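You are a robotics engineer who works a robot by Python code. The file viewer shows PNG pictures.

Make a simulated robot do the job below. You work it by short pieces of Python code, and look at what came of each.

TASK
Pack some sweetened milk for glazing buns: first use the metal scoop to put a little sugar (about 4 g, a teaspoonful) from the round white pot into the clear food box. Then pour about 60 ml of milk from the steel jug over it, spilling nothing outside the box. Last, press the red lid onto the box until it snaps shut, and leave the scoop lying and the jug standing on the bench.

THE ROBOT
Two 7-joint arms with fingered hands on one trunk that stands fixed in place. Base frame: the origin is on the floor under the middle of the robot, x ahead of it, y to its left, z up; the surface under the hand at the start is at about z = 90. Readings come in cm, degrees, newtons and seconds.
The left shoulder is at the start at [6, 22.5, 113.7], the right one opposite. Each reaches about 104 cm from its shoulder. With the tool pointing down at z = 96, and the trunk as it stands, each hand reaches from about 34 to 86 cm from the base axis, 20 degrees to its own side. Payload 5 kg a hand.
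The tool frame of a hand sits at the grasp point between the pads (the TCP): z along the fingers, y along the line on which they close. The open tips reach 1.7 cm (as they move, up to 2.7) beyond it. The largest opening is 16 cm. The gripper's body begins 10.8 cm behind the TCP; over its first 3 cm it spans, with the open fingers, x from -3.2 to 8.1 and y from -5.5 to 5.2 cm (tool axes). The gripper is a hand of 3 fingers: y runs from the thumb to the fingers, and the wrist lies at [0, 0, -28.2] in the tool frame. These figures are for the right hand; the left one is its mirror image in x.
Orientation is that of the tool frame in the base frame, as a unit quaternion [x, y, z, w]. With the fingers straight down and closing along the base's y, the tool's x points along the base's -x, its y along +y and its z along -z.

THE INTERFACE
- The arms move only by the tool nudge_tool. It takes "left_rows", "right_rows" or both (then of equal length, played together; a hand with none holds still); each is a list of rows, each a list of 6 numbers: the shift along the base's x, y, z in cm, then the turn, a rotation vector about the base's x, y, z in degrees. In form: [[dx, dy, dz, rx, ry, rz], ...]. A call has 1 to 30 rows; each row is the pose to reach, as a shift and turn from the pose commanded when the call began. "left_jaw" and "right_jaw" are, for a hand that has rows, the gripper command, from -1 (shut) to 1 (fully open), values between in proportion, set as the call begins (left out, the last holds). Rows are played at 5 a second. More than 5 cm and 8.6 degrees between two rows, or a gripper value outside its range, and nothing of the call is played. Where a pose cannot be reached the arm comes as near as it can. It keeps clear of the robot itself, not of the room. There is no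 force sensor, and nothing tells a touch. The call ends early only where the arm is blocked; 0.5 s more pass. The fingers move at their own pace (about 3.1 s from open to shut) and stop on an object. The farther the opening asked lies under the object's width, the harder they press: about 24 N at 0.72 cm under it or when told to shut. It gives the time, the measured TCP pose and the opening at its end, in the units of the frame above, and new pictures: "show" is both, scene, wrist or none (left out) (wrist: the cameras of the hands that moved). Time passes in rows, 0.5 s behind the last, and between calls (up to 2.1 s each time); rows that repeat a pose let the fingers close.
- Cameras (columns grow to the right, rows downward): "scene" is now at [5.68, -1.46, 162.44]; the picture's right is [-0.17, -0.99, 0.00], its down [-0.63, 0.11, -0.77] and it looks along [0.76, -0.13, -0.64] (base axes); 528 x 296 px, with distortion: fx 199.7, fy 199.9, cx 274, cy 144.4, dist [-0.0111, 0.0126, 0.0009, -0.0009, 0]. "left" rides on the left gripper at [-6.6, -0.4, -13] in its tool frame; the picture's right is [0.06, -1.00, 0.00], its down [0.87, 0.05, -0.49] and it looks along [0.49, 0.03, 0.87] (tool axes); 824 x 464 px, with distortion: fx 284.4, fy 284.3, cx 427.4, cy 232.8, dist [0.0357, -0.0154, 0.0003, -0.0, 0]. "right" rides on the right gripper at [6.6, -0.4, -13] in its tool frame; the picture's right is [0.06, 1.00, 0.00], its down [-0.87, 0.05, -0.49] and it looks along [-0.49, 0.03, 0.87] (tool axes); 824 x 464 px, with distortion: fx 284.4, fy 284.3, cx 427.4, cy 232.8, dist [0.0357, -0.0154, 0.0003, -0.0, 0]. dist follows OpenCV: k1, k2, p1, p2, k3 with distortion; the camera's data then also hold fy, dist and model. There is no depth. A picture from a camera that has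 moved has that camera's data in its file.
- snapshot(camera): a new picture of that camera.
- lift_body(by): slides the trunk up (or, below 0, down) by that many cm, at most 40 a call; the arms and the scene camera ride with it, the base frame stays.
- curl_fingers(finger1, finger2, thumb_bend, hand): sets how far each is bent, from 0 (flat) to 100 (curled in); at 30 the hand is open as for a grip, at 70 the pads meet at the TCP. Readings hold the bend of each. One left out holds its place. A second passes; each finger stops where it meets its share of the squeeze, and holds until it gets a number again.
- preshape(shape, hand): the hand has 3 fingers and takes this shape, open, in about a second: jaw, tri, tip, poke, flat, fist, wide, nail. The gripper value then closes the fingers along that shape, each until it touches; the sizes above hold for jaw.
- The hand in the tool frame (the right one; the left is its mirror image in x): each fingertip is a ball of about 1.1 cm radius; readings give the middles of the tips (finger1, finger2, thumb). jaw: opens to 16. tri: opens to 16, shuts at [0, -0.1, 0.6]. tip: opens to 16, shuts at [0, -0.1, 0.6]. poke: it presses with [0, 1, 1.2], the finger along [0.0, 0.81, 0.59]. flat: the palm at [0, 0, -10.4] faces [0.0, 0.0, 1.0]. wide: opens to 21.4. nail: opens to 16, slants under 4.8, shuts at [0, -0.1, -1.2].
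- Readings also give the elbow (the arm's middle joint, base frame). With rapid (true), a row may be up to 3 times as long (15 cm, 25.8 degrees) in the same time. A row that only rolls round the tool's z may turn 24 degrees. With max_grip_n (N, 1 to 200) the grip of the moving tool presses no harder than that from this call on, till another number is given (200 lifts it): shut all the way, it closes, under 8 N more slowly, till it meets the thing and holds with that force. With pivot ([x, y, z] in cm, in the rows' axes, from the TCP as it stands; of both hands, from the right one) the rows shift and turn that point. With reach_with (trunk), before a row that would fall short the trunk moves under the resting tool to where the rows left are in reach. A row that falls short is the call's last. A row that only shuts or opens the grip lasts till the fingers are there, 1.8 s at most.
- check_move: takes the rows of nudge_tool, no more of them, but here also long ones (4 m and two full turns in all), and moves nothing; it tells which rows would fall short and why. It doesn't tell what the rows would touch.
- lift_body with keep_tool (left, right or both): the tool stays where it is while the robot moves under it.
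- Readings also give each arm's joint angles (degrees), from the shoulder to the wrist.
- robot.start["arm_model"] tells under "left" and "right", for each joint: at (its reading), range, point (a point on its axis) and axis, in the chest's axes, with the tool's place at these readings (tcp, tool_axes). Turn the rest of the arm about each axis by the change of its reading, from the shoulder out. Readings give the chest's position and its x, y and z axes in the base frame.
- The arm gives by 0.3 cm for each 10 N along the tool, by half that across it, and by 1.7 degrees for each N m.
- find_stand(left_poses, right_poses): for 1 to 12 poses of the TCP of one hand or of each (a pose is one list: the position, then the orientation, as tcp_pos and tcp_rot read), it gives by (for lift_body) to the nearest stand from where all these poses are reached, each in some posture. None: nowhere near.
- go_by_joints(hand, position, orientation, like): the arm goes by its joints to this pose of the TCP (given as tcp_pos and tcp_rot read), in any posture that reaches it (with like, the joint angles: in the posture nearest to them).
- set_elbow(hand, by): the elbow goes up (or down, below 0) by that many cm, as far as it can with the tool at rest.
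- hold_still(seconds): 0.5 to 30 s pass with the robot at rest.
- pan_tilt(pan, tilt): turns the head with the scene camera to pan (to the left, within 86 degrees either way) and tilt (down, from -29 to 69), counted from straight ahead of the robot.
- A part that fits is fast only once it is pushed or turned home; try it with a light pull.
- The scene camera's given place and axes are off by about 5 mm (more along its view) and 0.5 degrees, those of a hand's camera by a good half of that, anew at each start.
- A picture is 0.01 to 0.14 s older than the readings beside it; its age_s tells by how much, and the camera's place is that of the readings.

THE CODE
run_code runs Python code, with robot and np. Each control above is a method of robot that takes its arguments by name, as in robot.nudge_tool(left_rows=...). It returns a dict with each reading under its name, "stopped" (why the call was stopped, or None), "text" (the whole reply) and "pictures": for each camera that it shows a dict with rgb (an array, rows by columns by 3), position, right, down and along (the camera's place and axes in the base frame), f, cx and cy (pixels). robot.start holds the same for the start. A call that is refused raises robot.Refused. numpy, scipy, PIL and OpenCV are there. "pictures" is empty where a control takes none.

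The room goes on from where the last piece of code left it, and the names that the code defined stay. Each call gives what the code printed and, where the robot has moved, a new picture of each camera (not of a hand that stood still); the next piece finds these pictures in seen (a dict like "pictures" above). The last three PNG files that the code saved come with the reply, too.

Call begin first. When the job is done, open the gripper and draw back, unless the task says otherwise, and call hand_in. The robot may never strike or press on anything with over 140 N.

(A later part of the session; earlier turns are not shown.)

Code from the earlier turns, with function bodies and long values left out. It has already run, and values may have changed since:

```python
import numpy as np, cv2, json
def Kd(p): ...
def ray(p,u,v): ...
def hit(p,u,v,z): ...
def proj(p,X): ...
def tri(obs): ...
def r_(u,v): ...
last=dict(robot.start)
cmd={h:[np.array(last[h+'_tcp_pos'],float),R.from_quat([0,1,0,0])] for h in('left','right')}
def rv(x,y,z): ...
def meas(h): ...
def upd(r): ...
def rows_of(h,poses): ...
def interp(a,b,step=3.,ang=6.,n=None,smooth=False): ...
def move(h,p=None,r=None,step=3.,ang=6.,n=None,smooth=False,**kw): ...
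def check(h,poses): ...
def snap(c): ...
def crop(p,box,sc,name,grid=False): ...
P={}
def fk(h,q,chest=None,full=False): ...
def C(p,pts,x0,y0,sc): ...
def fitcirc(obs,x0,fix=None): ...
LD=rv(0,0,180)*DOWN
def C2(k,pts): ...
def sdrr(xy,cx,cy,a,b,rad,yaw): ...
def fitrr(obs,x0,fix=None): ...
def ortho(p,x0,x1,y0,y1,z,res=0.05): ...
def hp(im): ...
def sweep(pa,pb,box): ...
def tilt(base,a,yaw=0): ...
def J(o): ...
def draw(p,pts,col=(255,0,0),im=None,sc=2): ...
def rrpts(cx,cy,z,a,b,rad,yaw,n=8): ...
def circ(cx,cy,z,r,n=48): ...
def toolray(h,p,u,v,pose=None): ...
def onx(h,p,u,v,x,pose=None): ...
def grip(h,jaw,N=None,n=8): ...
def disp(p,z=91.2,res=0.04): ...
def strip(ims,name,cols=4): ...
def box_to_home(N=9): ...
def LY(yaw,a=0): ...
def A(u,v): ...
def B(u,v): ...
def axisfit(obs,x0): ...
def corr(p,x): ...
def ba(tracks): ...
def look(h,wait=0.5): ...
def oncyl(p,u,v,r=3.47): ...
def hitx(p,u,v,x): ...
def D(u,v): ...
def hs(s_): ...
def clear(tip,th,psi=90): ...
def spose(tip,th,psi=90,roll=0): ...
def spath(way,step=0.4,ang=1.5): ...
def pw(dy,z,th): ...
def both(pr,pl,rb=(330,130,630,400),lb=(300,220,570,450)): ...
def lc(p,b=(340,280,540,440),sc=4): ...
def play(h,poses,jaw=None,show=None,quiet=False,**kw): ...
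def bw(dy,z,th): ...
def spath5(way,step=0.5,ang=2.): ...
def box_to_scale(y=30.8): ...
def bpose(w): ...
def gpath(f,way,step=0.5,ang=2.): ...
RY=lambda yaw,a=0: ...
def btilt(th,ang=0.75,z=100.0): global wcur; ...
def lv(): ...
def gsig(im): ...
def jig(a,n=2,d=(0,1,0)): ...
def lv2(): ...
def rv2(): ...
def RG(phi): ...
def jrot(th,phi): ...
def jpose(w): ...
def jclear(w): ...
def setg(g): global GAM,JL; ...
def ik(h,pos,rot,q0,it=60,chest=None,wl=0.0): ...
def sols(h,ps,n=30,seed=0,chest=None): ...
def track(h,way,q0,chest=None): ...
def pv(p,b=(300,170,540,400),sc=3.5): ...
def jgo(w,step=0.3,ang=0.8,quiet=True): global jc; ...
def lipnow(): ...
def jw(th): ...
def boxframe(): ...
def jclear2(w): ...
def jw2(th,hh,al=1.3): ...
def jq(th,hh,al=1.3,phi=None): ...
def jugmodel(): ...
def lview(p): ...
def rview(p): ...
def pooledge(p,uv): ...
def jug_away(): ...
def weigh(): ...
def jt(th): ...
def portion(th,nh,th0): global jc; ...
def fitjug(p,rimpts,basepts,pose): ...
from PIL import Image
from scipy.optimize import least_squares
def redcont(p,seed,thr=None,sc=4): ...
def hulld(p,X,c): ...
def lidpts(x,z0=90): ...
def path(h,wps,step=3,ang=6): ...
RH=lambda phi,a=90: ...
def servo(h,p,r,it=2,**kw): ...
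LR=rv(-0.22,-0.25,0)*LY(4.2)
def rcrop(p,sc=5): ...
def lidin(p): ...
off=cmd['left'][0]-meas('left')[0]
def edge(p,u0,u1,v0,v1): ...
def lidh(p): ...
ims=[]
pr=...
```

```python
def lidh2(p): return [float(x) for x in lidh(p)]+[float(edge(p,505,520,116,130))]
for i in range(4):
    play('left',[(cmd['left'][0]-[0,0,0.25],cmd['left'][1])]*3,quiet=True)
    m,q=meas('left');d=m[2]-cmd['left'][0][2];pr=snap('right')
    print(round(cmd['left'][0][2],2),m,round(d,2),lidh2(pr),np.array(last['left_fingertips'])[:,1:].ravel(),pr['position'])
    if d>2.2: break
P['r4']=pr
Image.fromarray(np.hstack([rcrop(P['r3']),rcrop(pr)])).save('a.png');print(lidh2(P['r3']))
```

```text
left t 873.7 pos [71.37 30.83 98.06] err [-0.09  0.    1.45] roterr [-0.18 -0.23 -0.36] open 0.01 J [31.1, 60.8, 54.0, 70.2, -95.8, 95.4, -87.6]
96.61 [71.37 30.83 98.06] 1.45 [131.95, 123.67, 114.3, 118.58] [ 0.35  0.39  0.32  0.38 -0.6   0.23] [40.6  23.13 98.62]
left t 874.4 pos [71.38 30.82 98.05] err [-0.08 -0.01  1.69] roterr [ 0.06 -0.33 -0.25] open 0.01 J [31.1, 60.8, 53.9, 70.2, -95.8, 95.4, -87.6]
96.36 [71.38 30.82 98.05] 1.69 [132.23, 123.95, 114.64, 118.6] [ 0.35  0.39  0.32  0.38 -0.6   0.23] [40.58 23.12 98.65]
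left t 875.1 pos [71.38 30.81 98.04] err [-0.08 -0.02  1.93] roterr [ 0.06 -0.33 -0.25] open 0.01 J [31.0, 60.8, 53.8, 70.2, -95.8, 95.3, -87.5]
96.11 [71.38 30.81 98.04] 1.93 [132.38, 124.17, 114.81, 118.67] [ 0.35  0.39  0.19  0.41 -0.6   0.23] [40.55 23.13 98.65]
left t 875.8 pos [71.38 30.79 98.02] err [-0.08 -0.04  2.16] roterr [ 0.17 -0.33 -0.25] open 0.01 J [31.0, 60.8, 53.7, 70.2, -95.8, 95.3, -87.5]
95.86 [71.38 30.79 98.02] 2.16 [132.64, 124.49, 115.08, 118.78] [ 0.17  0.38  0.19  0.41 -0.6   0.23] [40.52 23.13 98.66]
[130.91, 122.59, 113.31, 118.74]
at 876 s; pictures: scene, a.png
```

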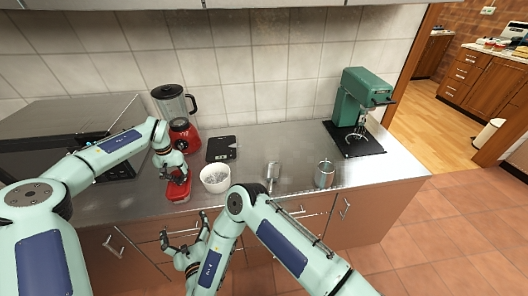

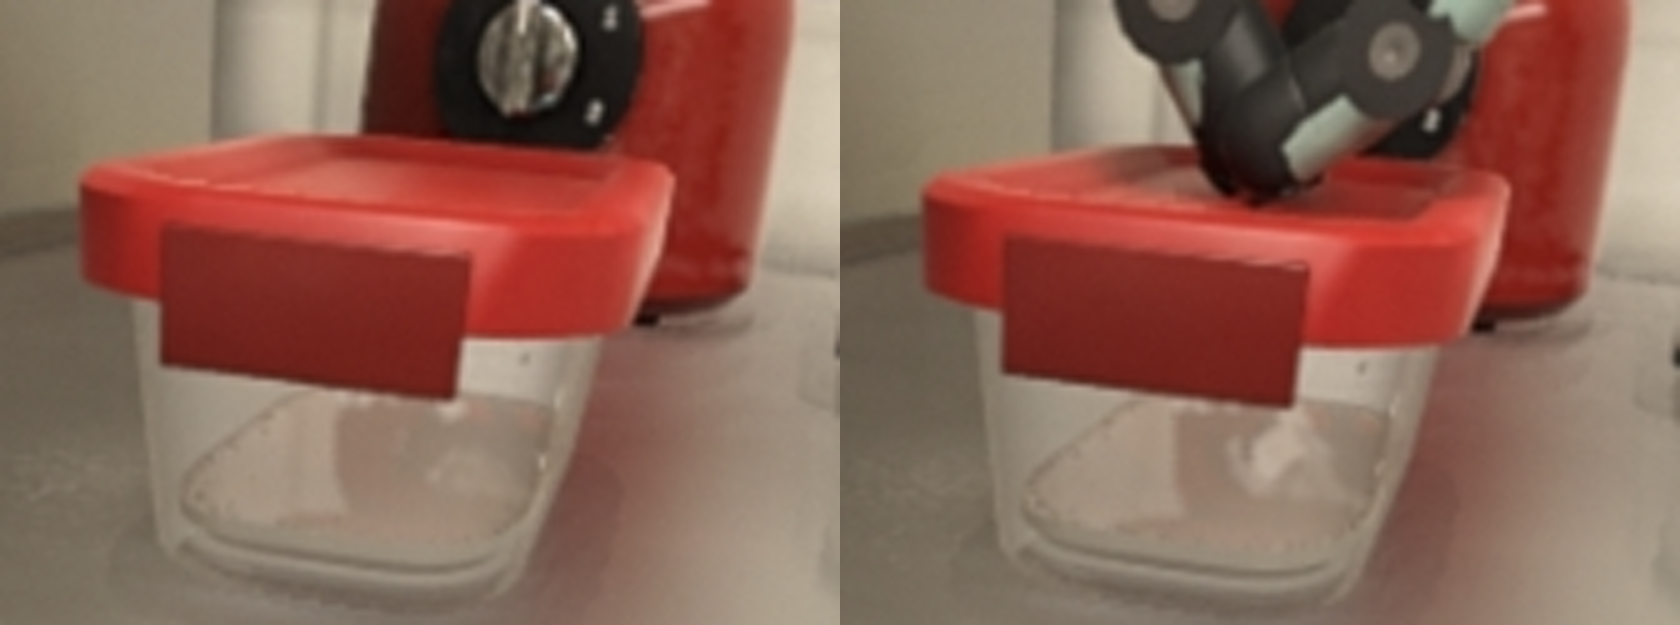

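```python
move('left',(71.47,30.88,101),LY(4.3),step=0.7,quiet=True)
P['r5']=look('right');print(lidh2(P['r5']))
grip('left',J(11.8),n=12)
P['o2']=look('left')
c=redcont(P['o2'],(71,31,96),thr=0.22)
def fitlid(p,z0=94.9):
    c=redcont(p,(71.5,31,96.3),thr=0.22)
    f=lambda x:hulld(p,lidpts([x[0],x[1],1.65,x[2],x[3],2.95,x[4]],z0),c)
    s=least_squares(f,[71.5,30.9,8.54,4.9,4],loss='cauchy',f_scale=0.5);return s.x
print(fitlid(P['o1']),fitlid(P['o2']))
servo('left',(71.45,30.88,97.0),LY(4.3))
grip('left',-1,10,n=9)
P['r6']=snap('right')
move('left',cmd['left'][0]+[0,0,0.9],step=0.15)
P['r7']=look('right')
Image.fromarray(np.hstack([rcrop(P['r6']),rcrop(P['r7'])])).save('a.png')
```

```text
[131.28, 122.9, 113.67, 118.75]
left t 881.8 pos [ 71.34  31.06 100.9 ] err [-0.13  0.18 -0.1 ] roterr [-0.11 -0.   -0.17] open 11.78 J [30.5, 58.5, 54.3, 69.4, -94.9, 98.3, -89.9]
[[-1.5, 6.84, 0.72], [1.47, 6.83, 0.64], [0.07, -7.06, 0.49]] [41.0, 40.0, 41.0]
[71.57 31.09  8.56  4.92  4.04] [71.75 31.25  8.6   4.93  4.2 ]
pos [71.51 30.98 96.97] err [ 0.06  0.1  -0.03] [-0.11 -0.    0.4 ]
left t 888.6 pos [71.52 30.99 96.98] err [ 0.04  0.07 -0.08] roterr [-0.3  -0.01 -0.05] open 9.24 J [31.7, 61.7, 54.3, 70.5, -96.7, 95.1, -86.7]
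[[-1.49, 5.49, 0.74], [1.51, 5.56, 0.71], [-0.01, -5.97, 0.55]] [48.0, 47.0, 47.0]
left t 890.4 pos [71.45 30.95 98.  ] err [-0.03  0.03  0.04] roterr [-0.41 -0.02 -0.05] open 9.24 J [31.4, 60.9, 54.3, 70.3, -96.0, 95.8, -87.3]
at 891 s; pictures: scene, left, a.png
```

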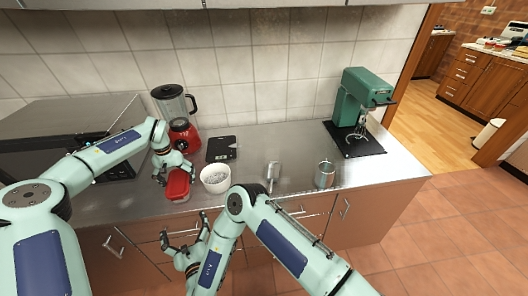

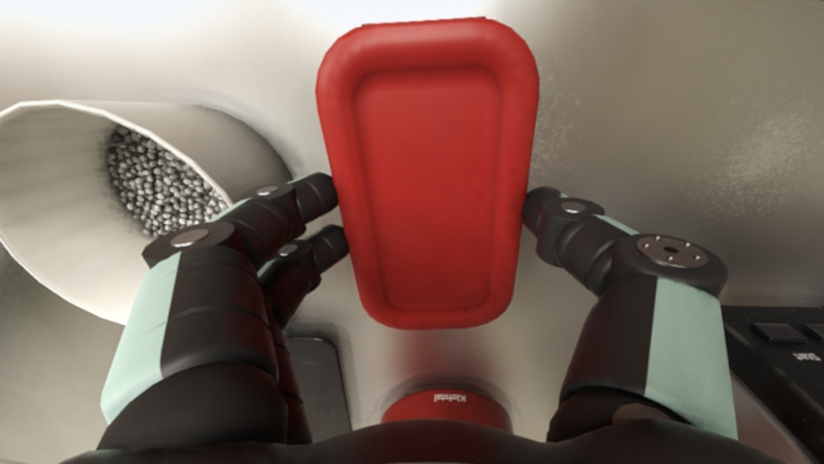

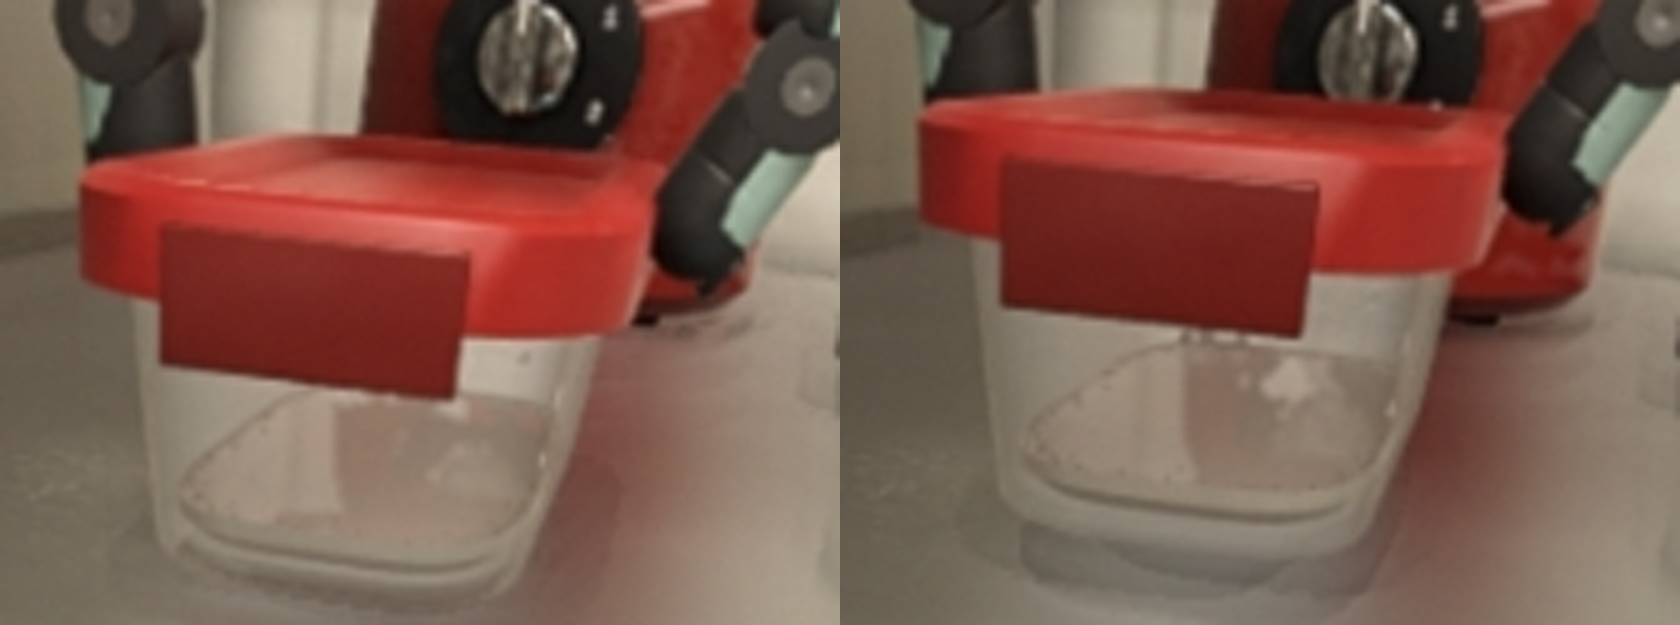

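```python
move('left',cmd['left'][0]-[0,0,0.95],step=0.15)
grip('left',J(12),n=7)
move('left',cmd['left'][0]+[0,0,7],step=1.2,smooth=True,quiet=True)
P['r8']=look('right');print(lidh2(P['r8']))
grip('left',1,n=6)
P['o3']=look('left');print(fitlid(P['o3']))
Image.fromarray(np.hstack([rcrop(P['r6']),rcrop(P['r8'])])).save('a.png')
move('left',(66,40,112),LD,smooth=True)
move('right',(53,24,102),RH(25,80),step=2,smooth=True,quiet=True)
play('right',path('right',[((62,8,110),RG(25)),((67,-12,115),RG(15)),((66,-30,118),RG(0))],2.5,5),jaw=1)
```

```text
left t 892.5 pos [71.49 31.   97.1 ] err [0.01 0.08 0.09] roterr [-0.41 -0.02 -0.05] open 9.24 J [31.6, 61.5, 54.0, 70.6, -96.1, 94.8, -86.7]
left t 895.3 pos [71.5  31.01 97.08] err [0.02 0.09 0.07] roterr [-0.41 -0.02 -0.05] open 11.94 J [31.6, 61.5, 53.9, 70.5, -96.1, 94.7, -86.7]
[[-1.54, 6.99, 0.66], [1.43, 7.05, 0.73], [-0.02, -7.25, 0.45]] [40.0, 40.0, 41.0]
[130.91, 122.46, 113.4, 118.54]
left t 900.2 pos [ 71.42  30.88 103.89] err [-0.06 -0.04 -0.12] roterr [-0.41 -0.02 -0.05] open 15.87 J [29.0, 56.5, 54.2, 67.7, -94.1, 101.2, -91.8]
[[-1.45, 9.1, 0.59], [1.5, 9.03, 0.62], [0.03, -9.23, 0.55]] [30.0, 30.0, 31.0]
[71.58 31.17  8.57  4.92  4.19]
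left t 902.6 pos [ 66.01  40.24 111.95] err [ 0.01  0.24 -0.05] roterr [-0.11 -0.11 -0.34] open 15.87 J [39.6, 45.0, 57.9, 72.0, -90.0, 105.9, -107.2]
right t 911.1 pos [ 65.8  -30.04 117.95] err [-0.2  -0.04 -0.05] roterr [-0.   -0.02  0.  ] open 15.98 J [18.7, 13.6, 11.6, 138.1, 13.3, -51.8, 80.1]
at 911 s; pictures: scene, right, left, a.png
```

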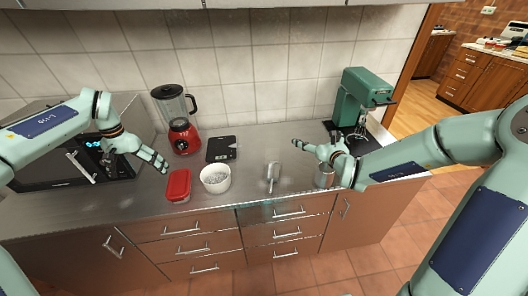

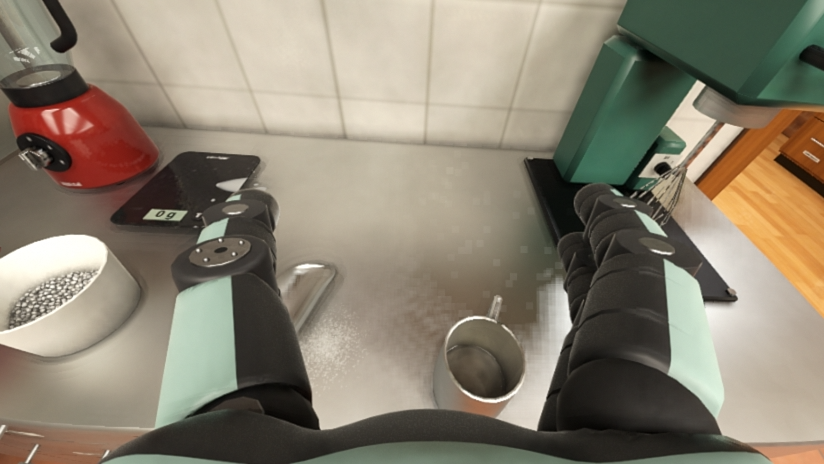

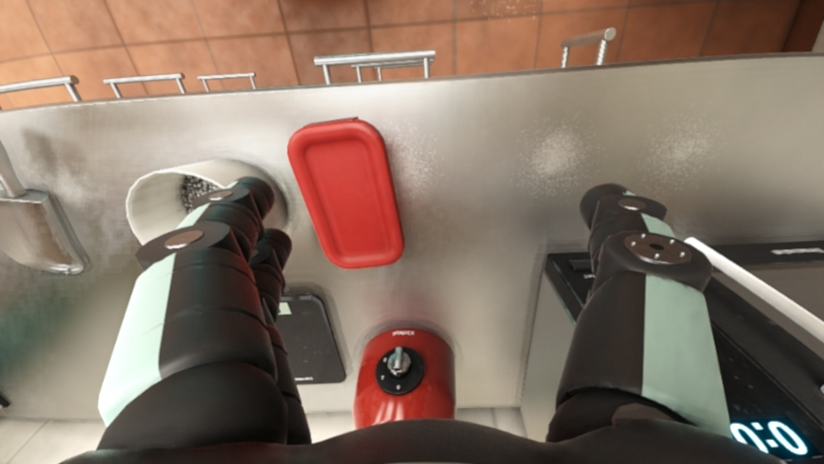

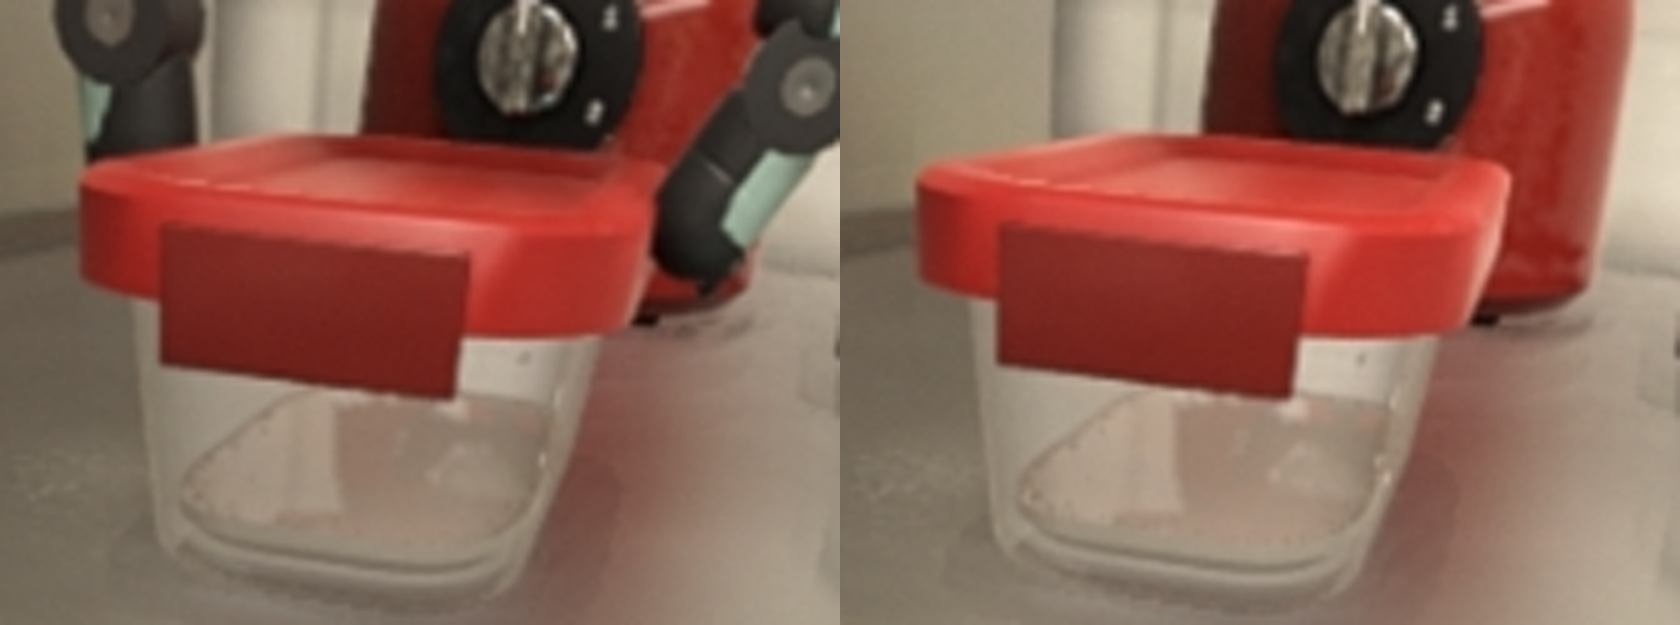

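```python
s0=robot.start['pictures']['scene'];s1=snap('scene')
a=ortho(s0,55,115,-60,85,90,0.09);b=ortho(s1,55,115,-60,85,90,0.09)
Image.fromarray(np.vstack([a,b])).save('a.png')
ks=list(P.keys());print(ks[:14])
ims=[cv2.resize(P[k]['rgb'],(660,372)) for k in ks[:6]]
Image.fromarray(np.vstack([np.hstack(ims[:3]),np.hstack(ims[3:])])).save('b.png')
```

```text
['a', 'b', 'sc1', 'j1', 'j2', 'l1', 'l2', 'l3', 'l4', 'l5', 'l6', 'l7', 'l8', 'l9']
at 911 s; pictures: a.png, b.png
```

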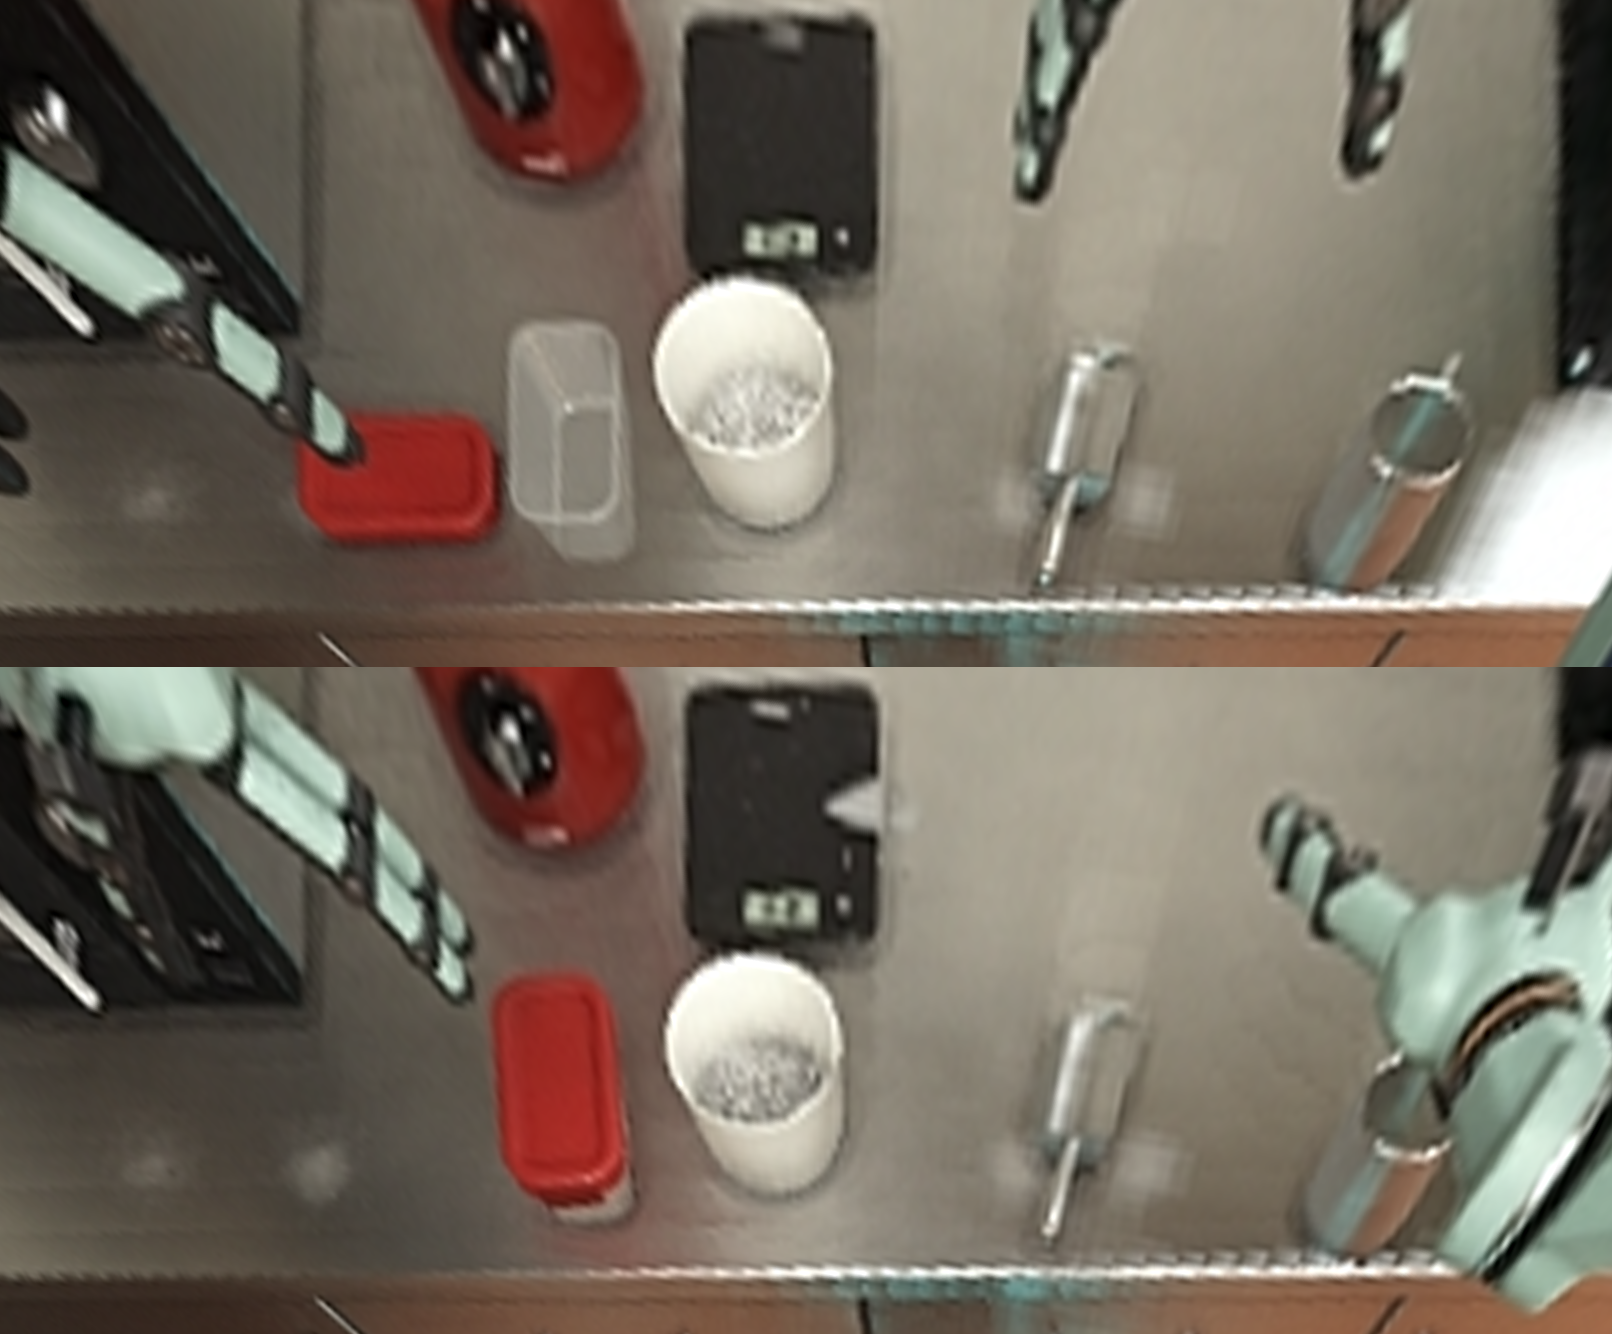

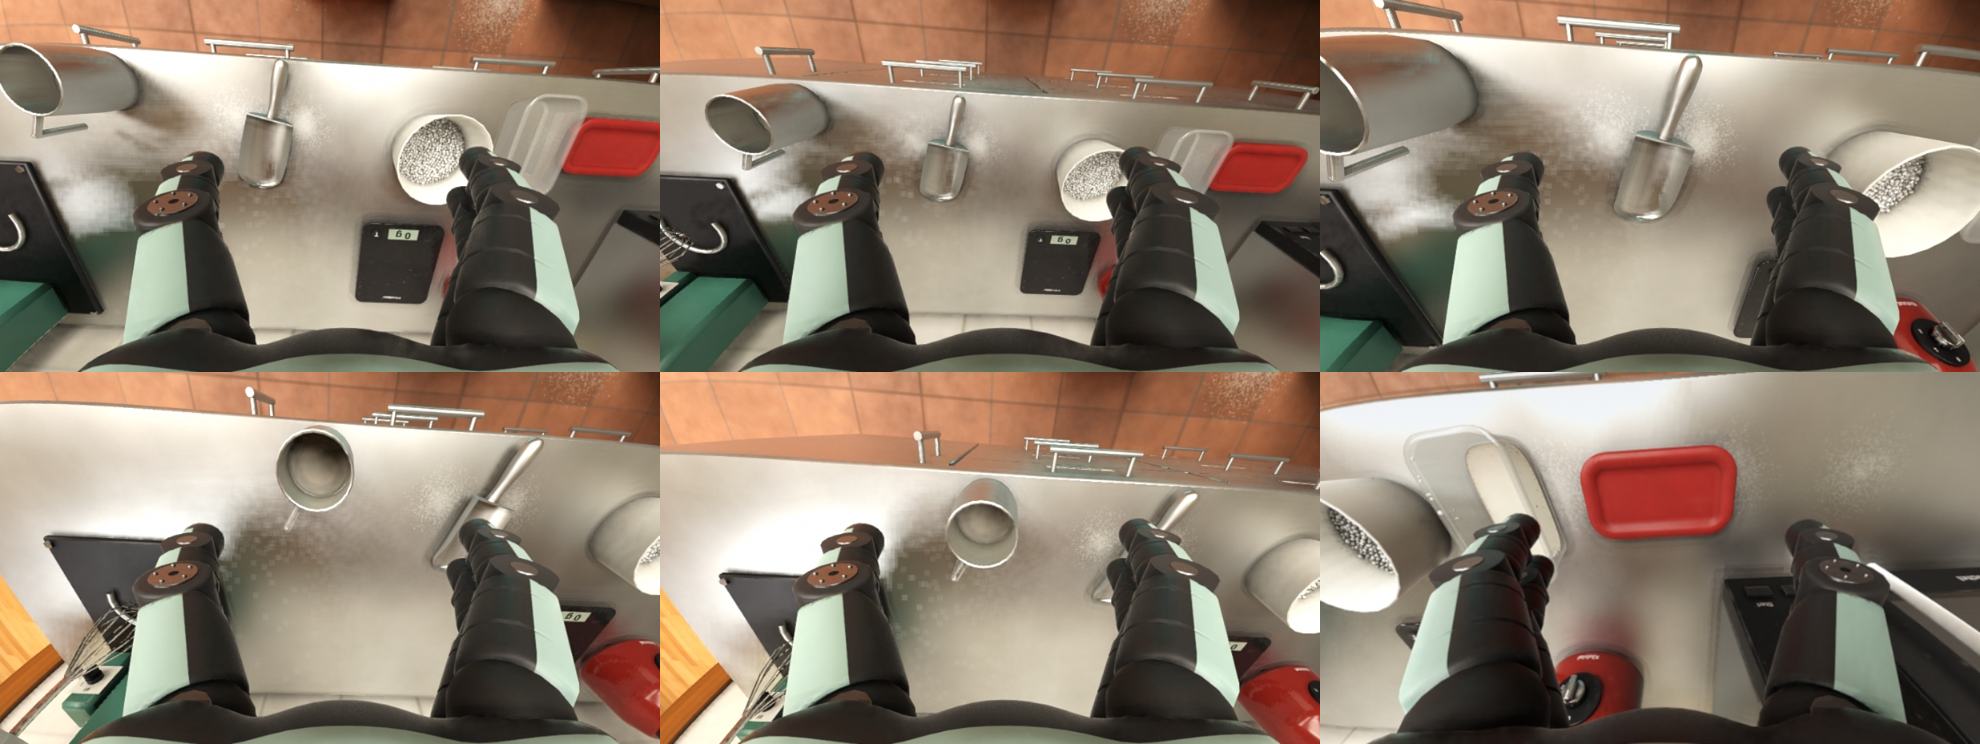

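Request:
hand_in()

```text
Handed in.
```

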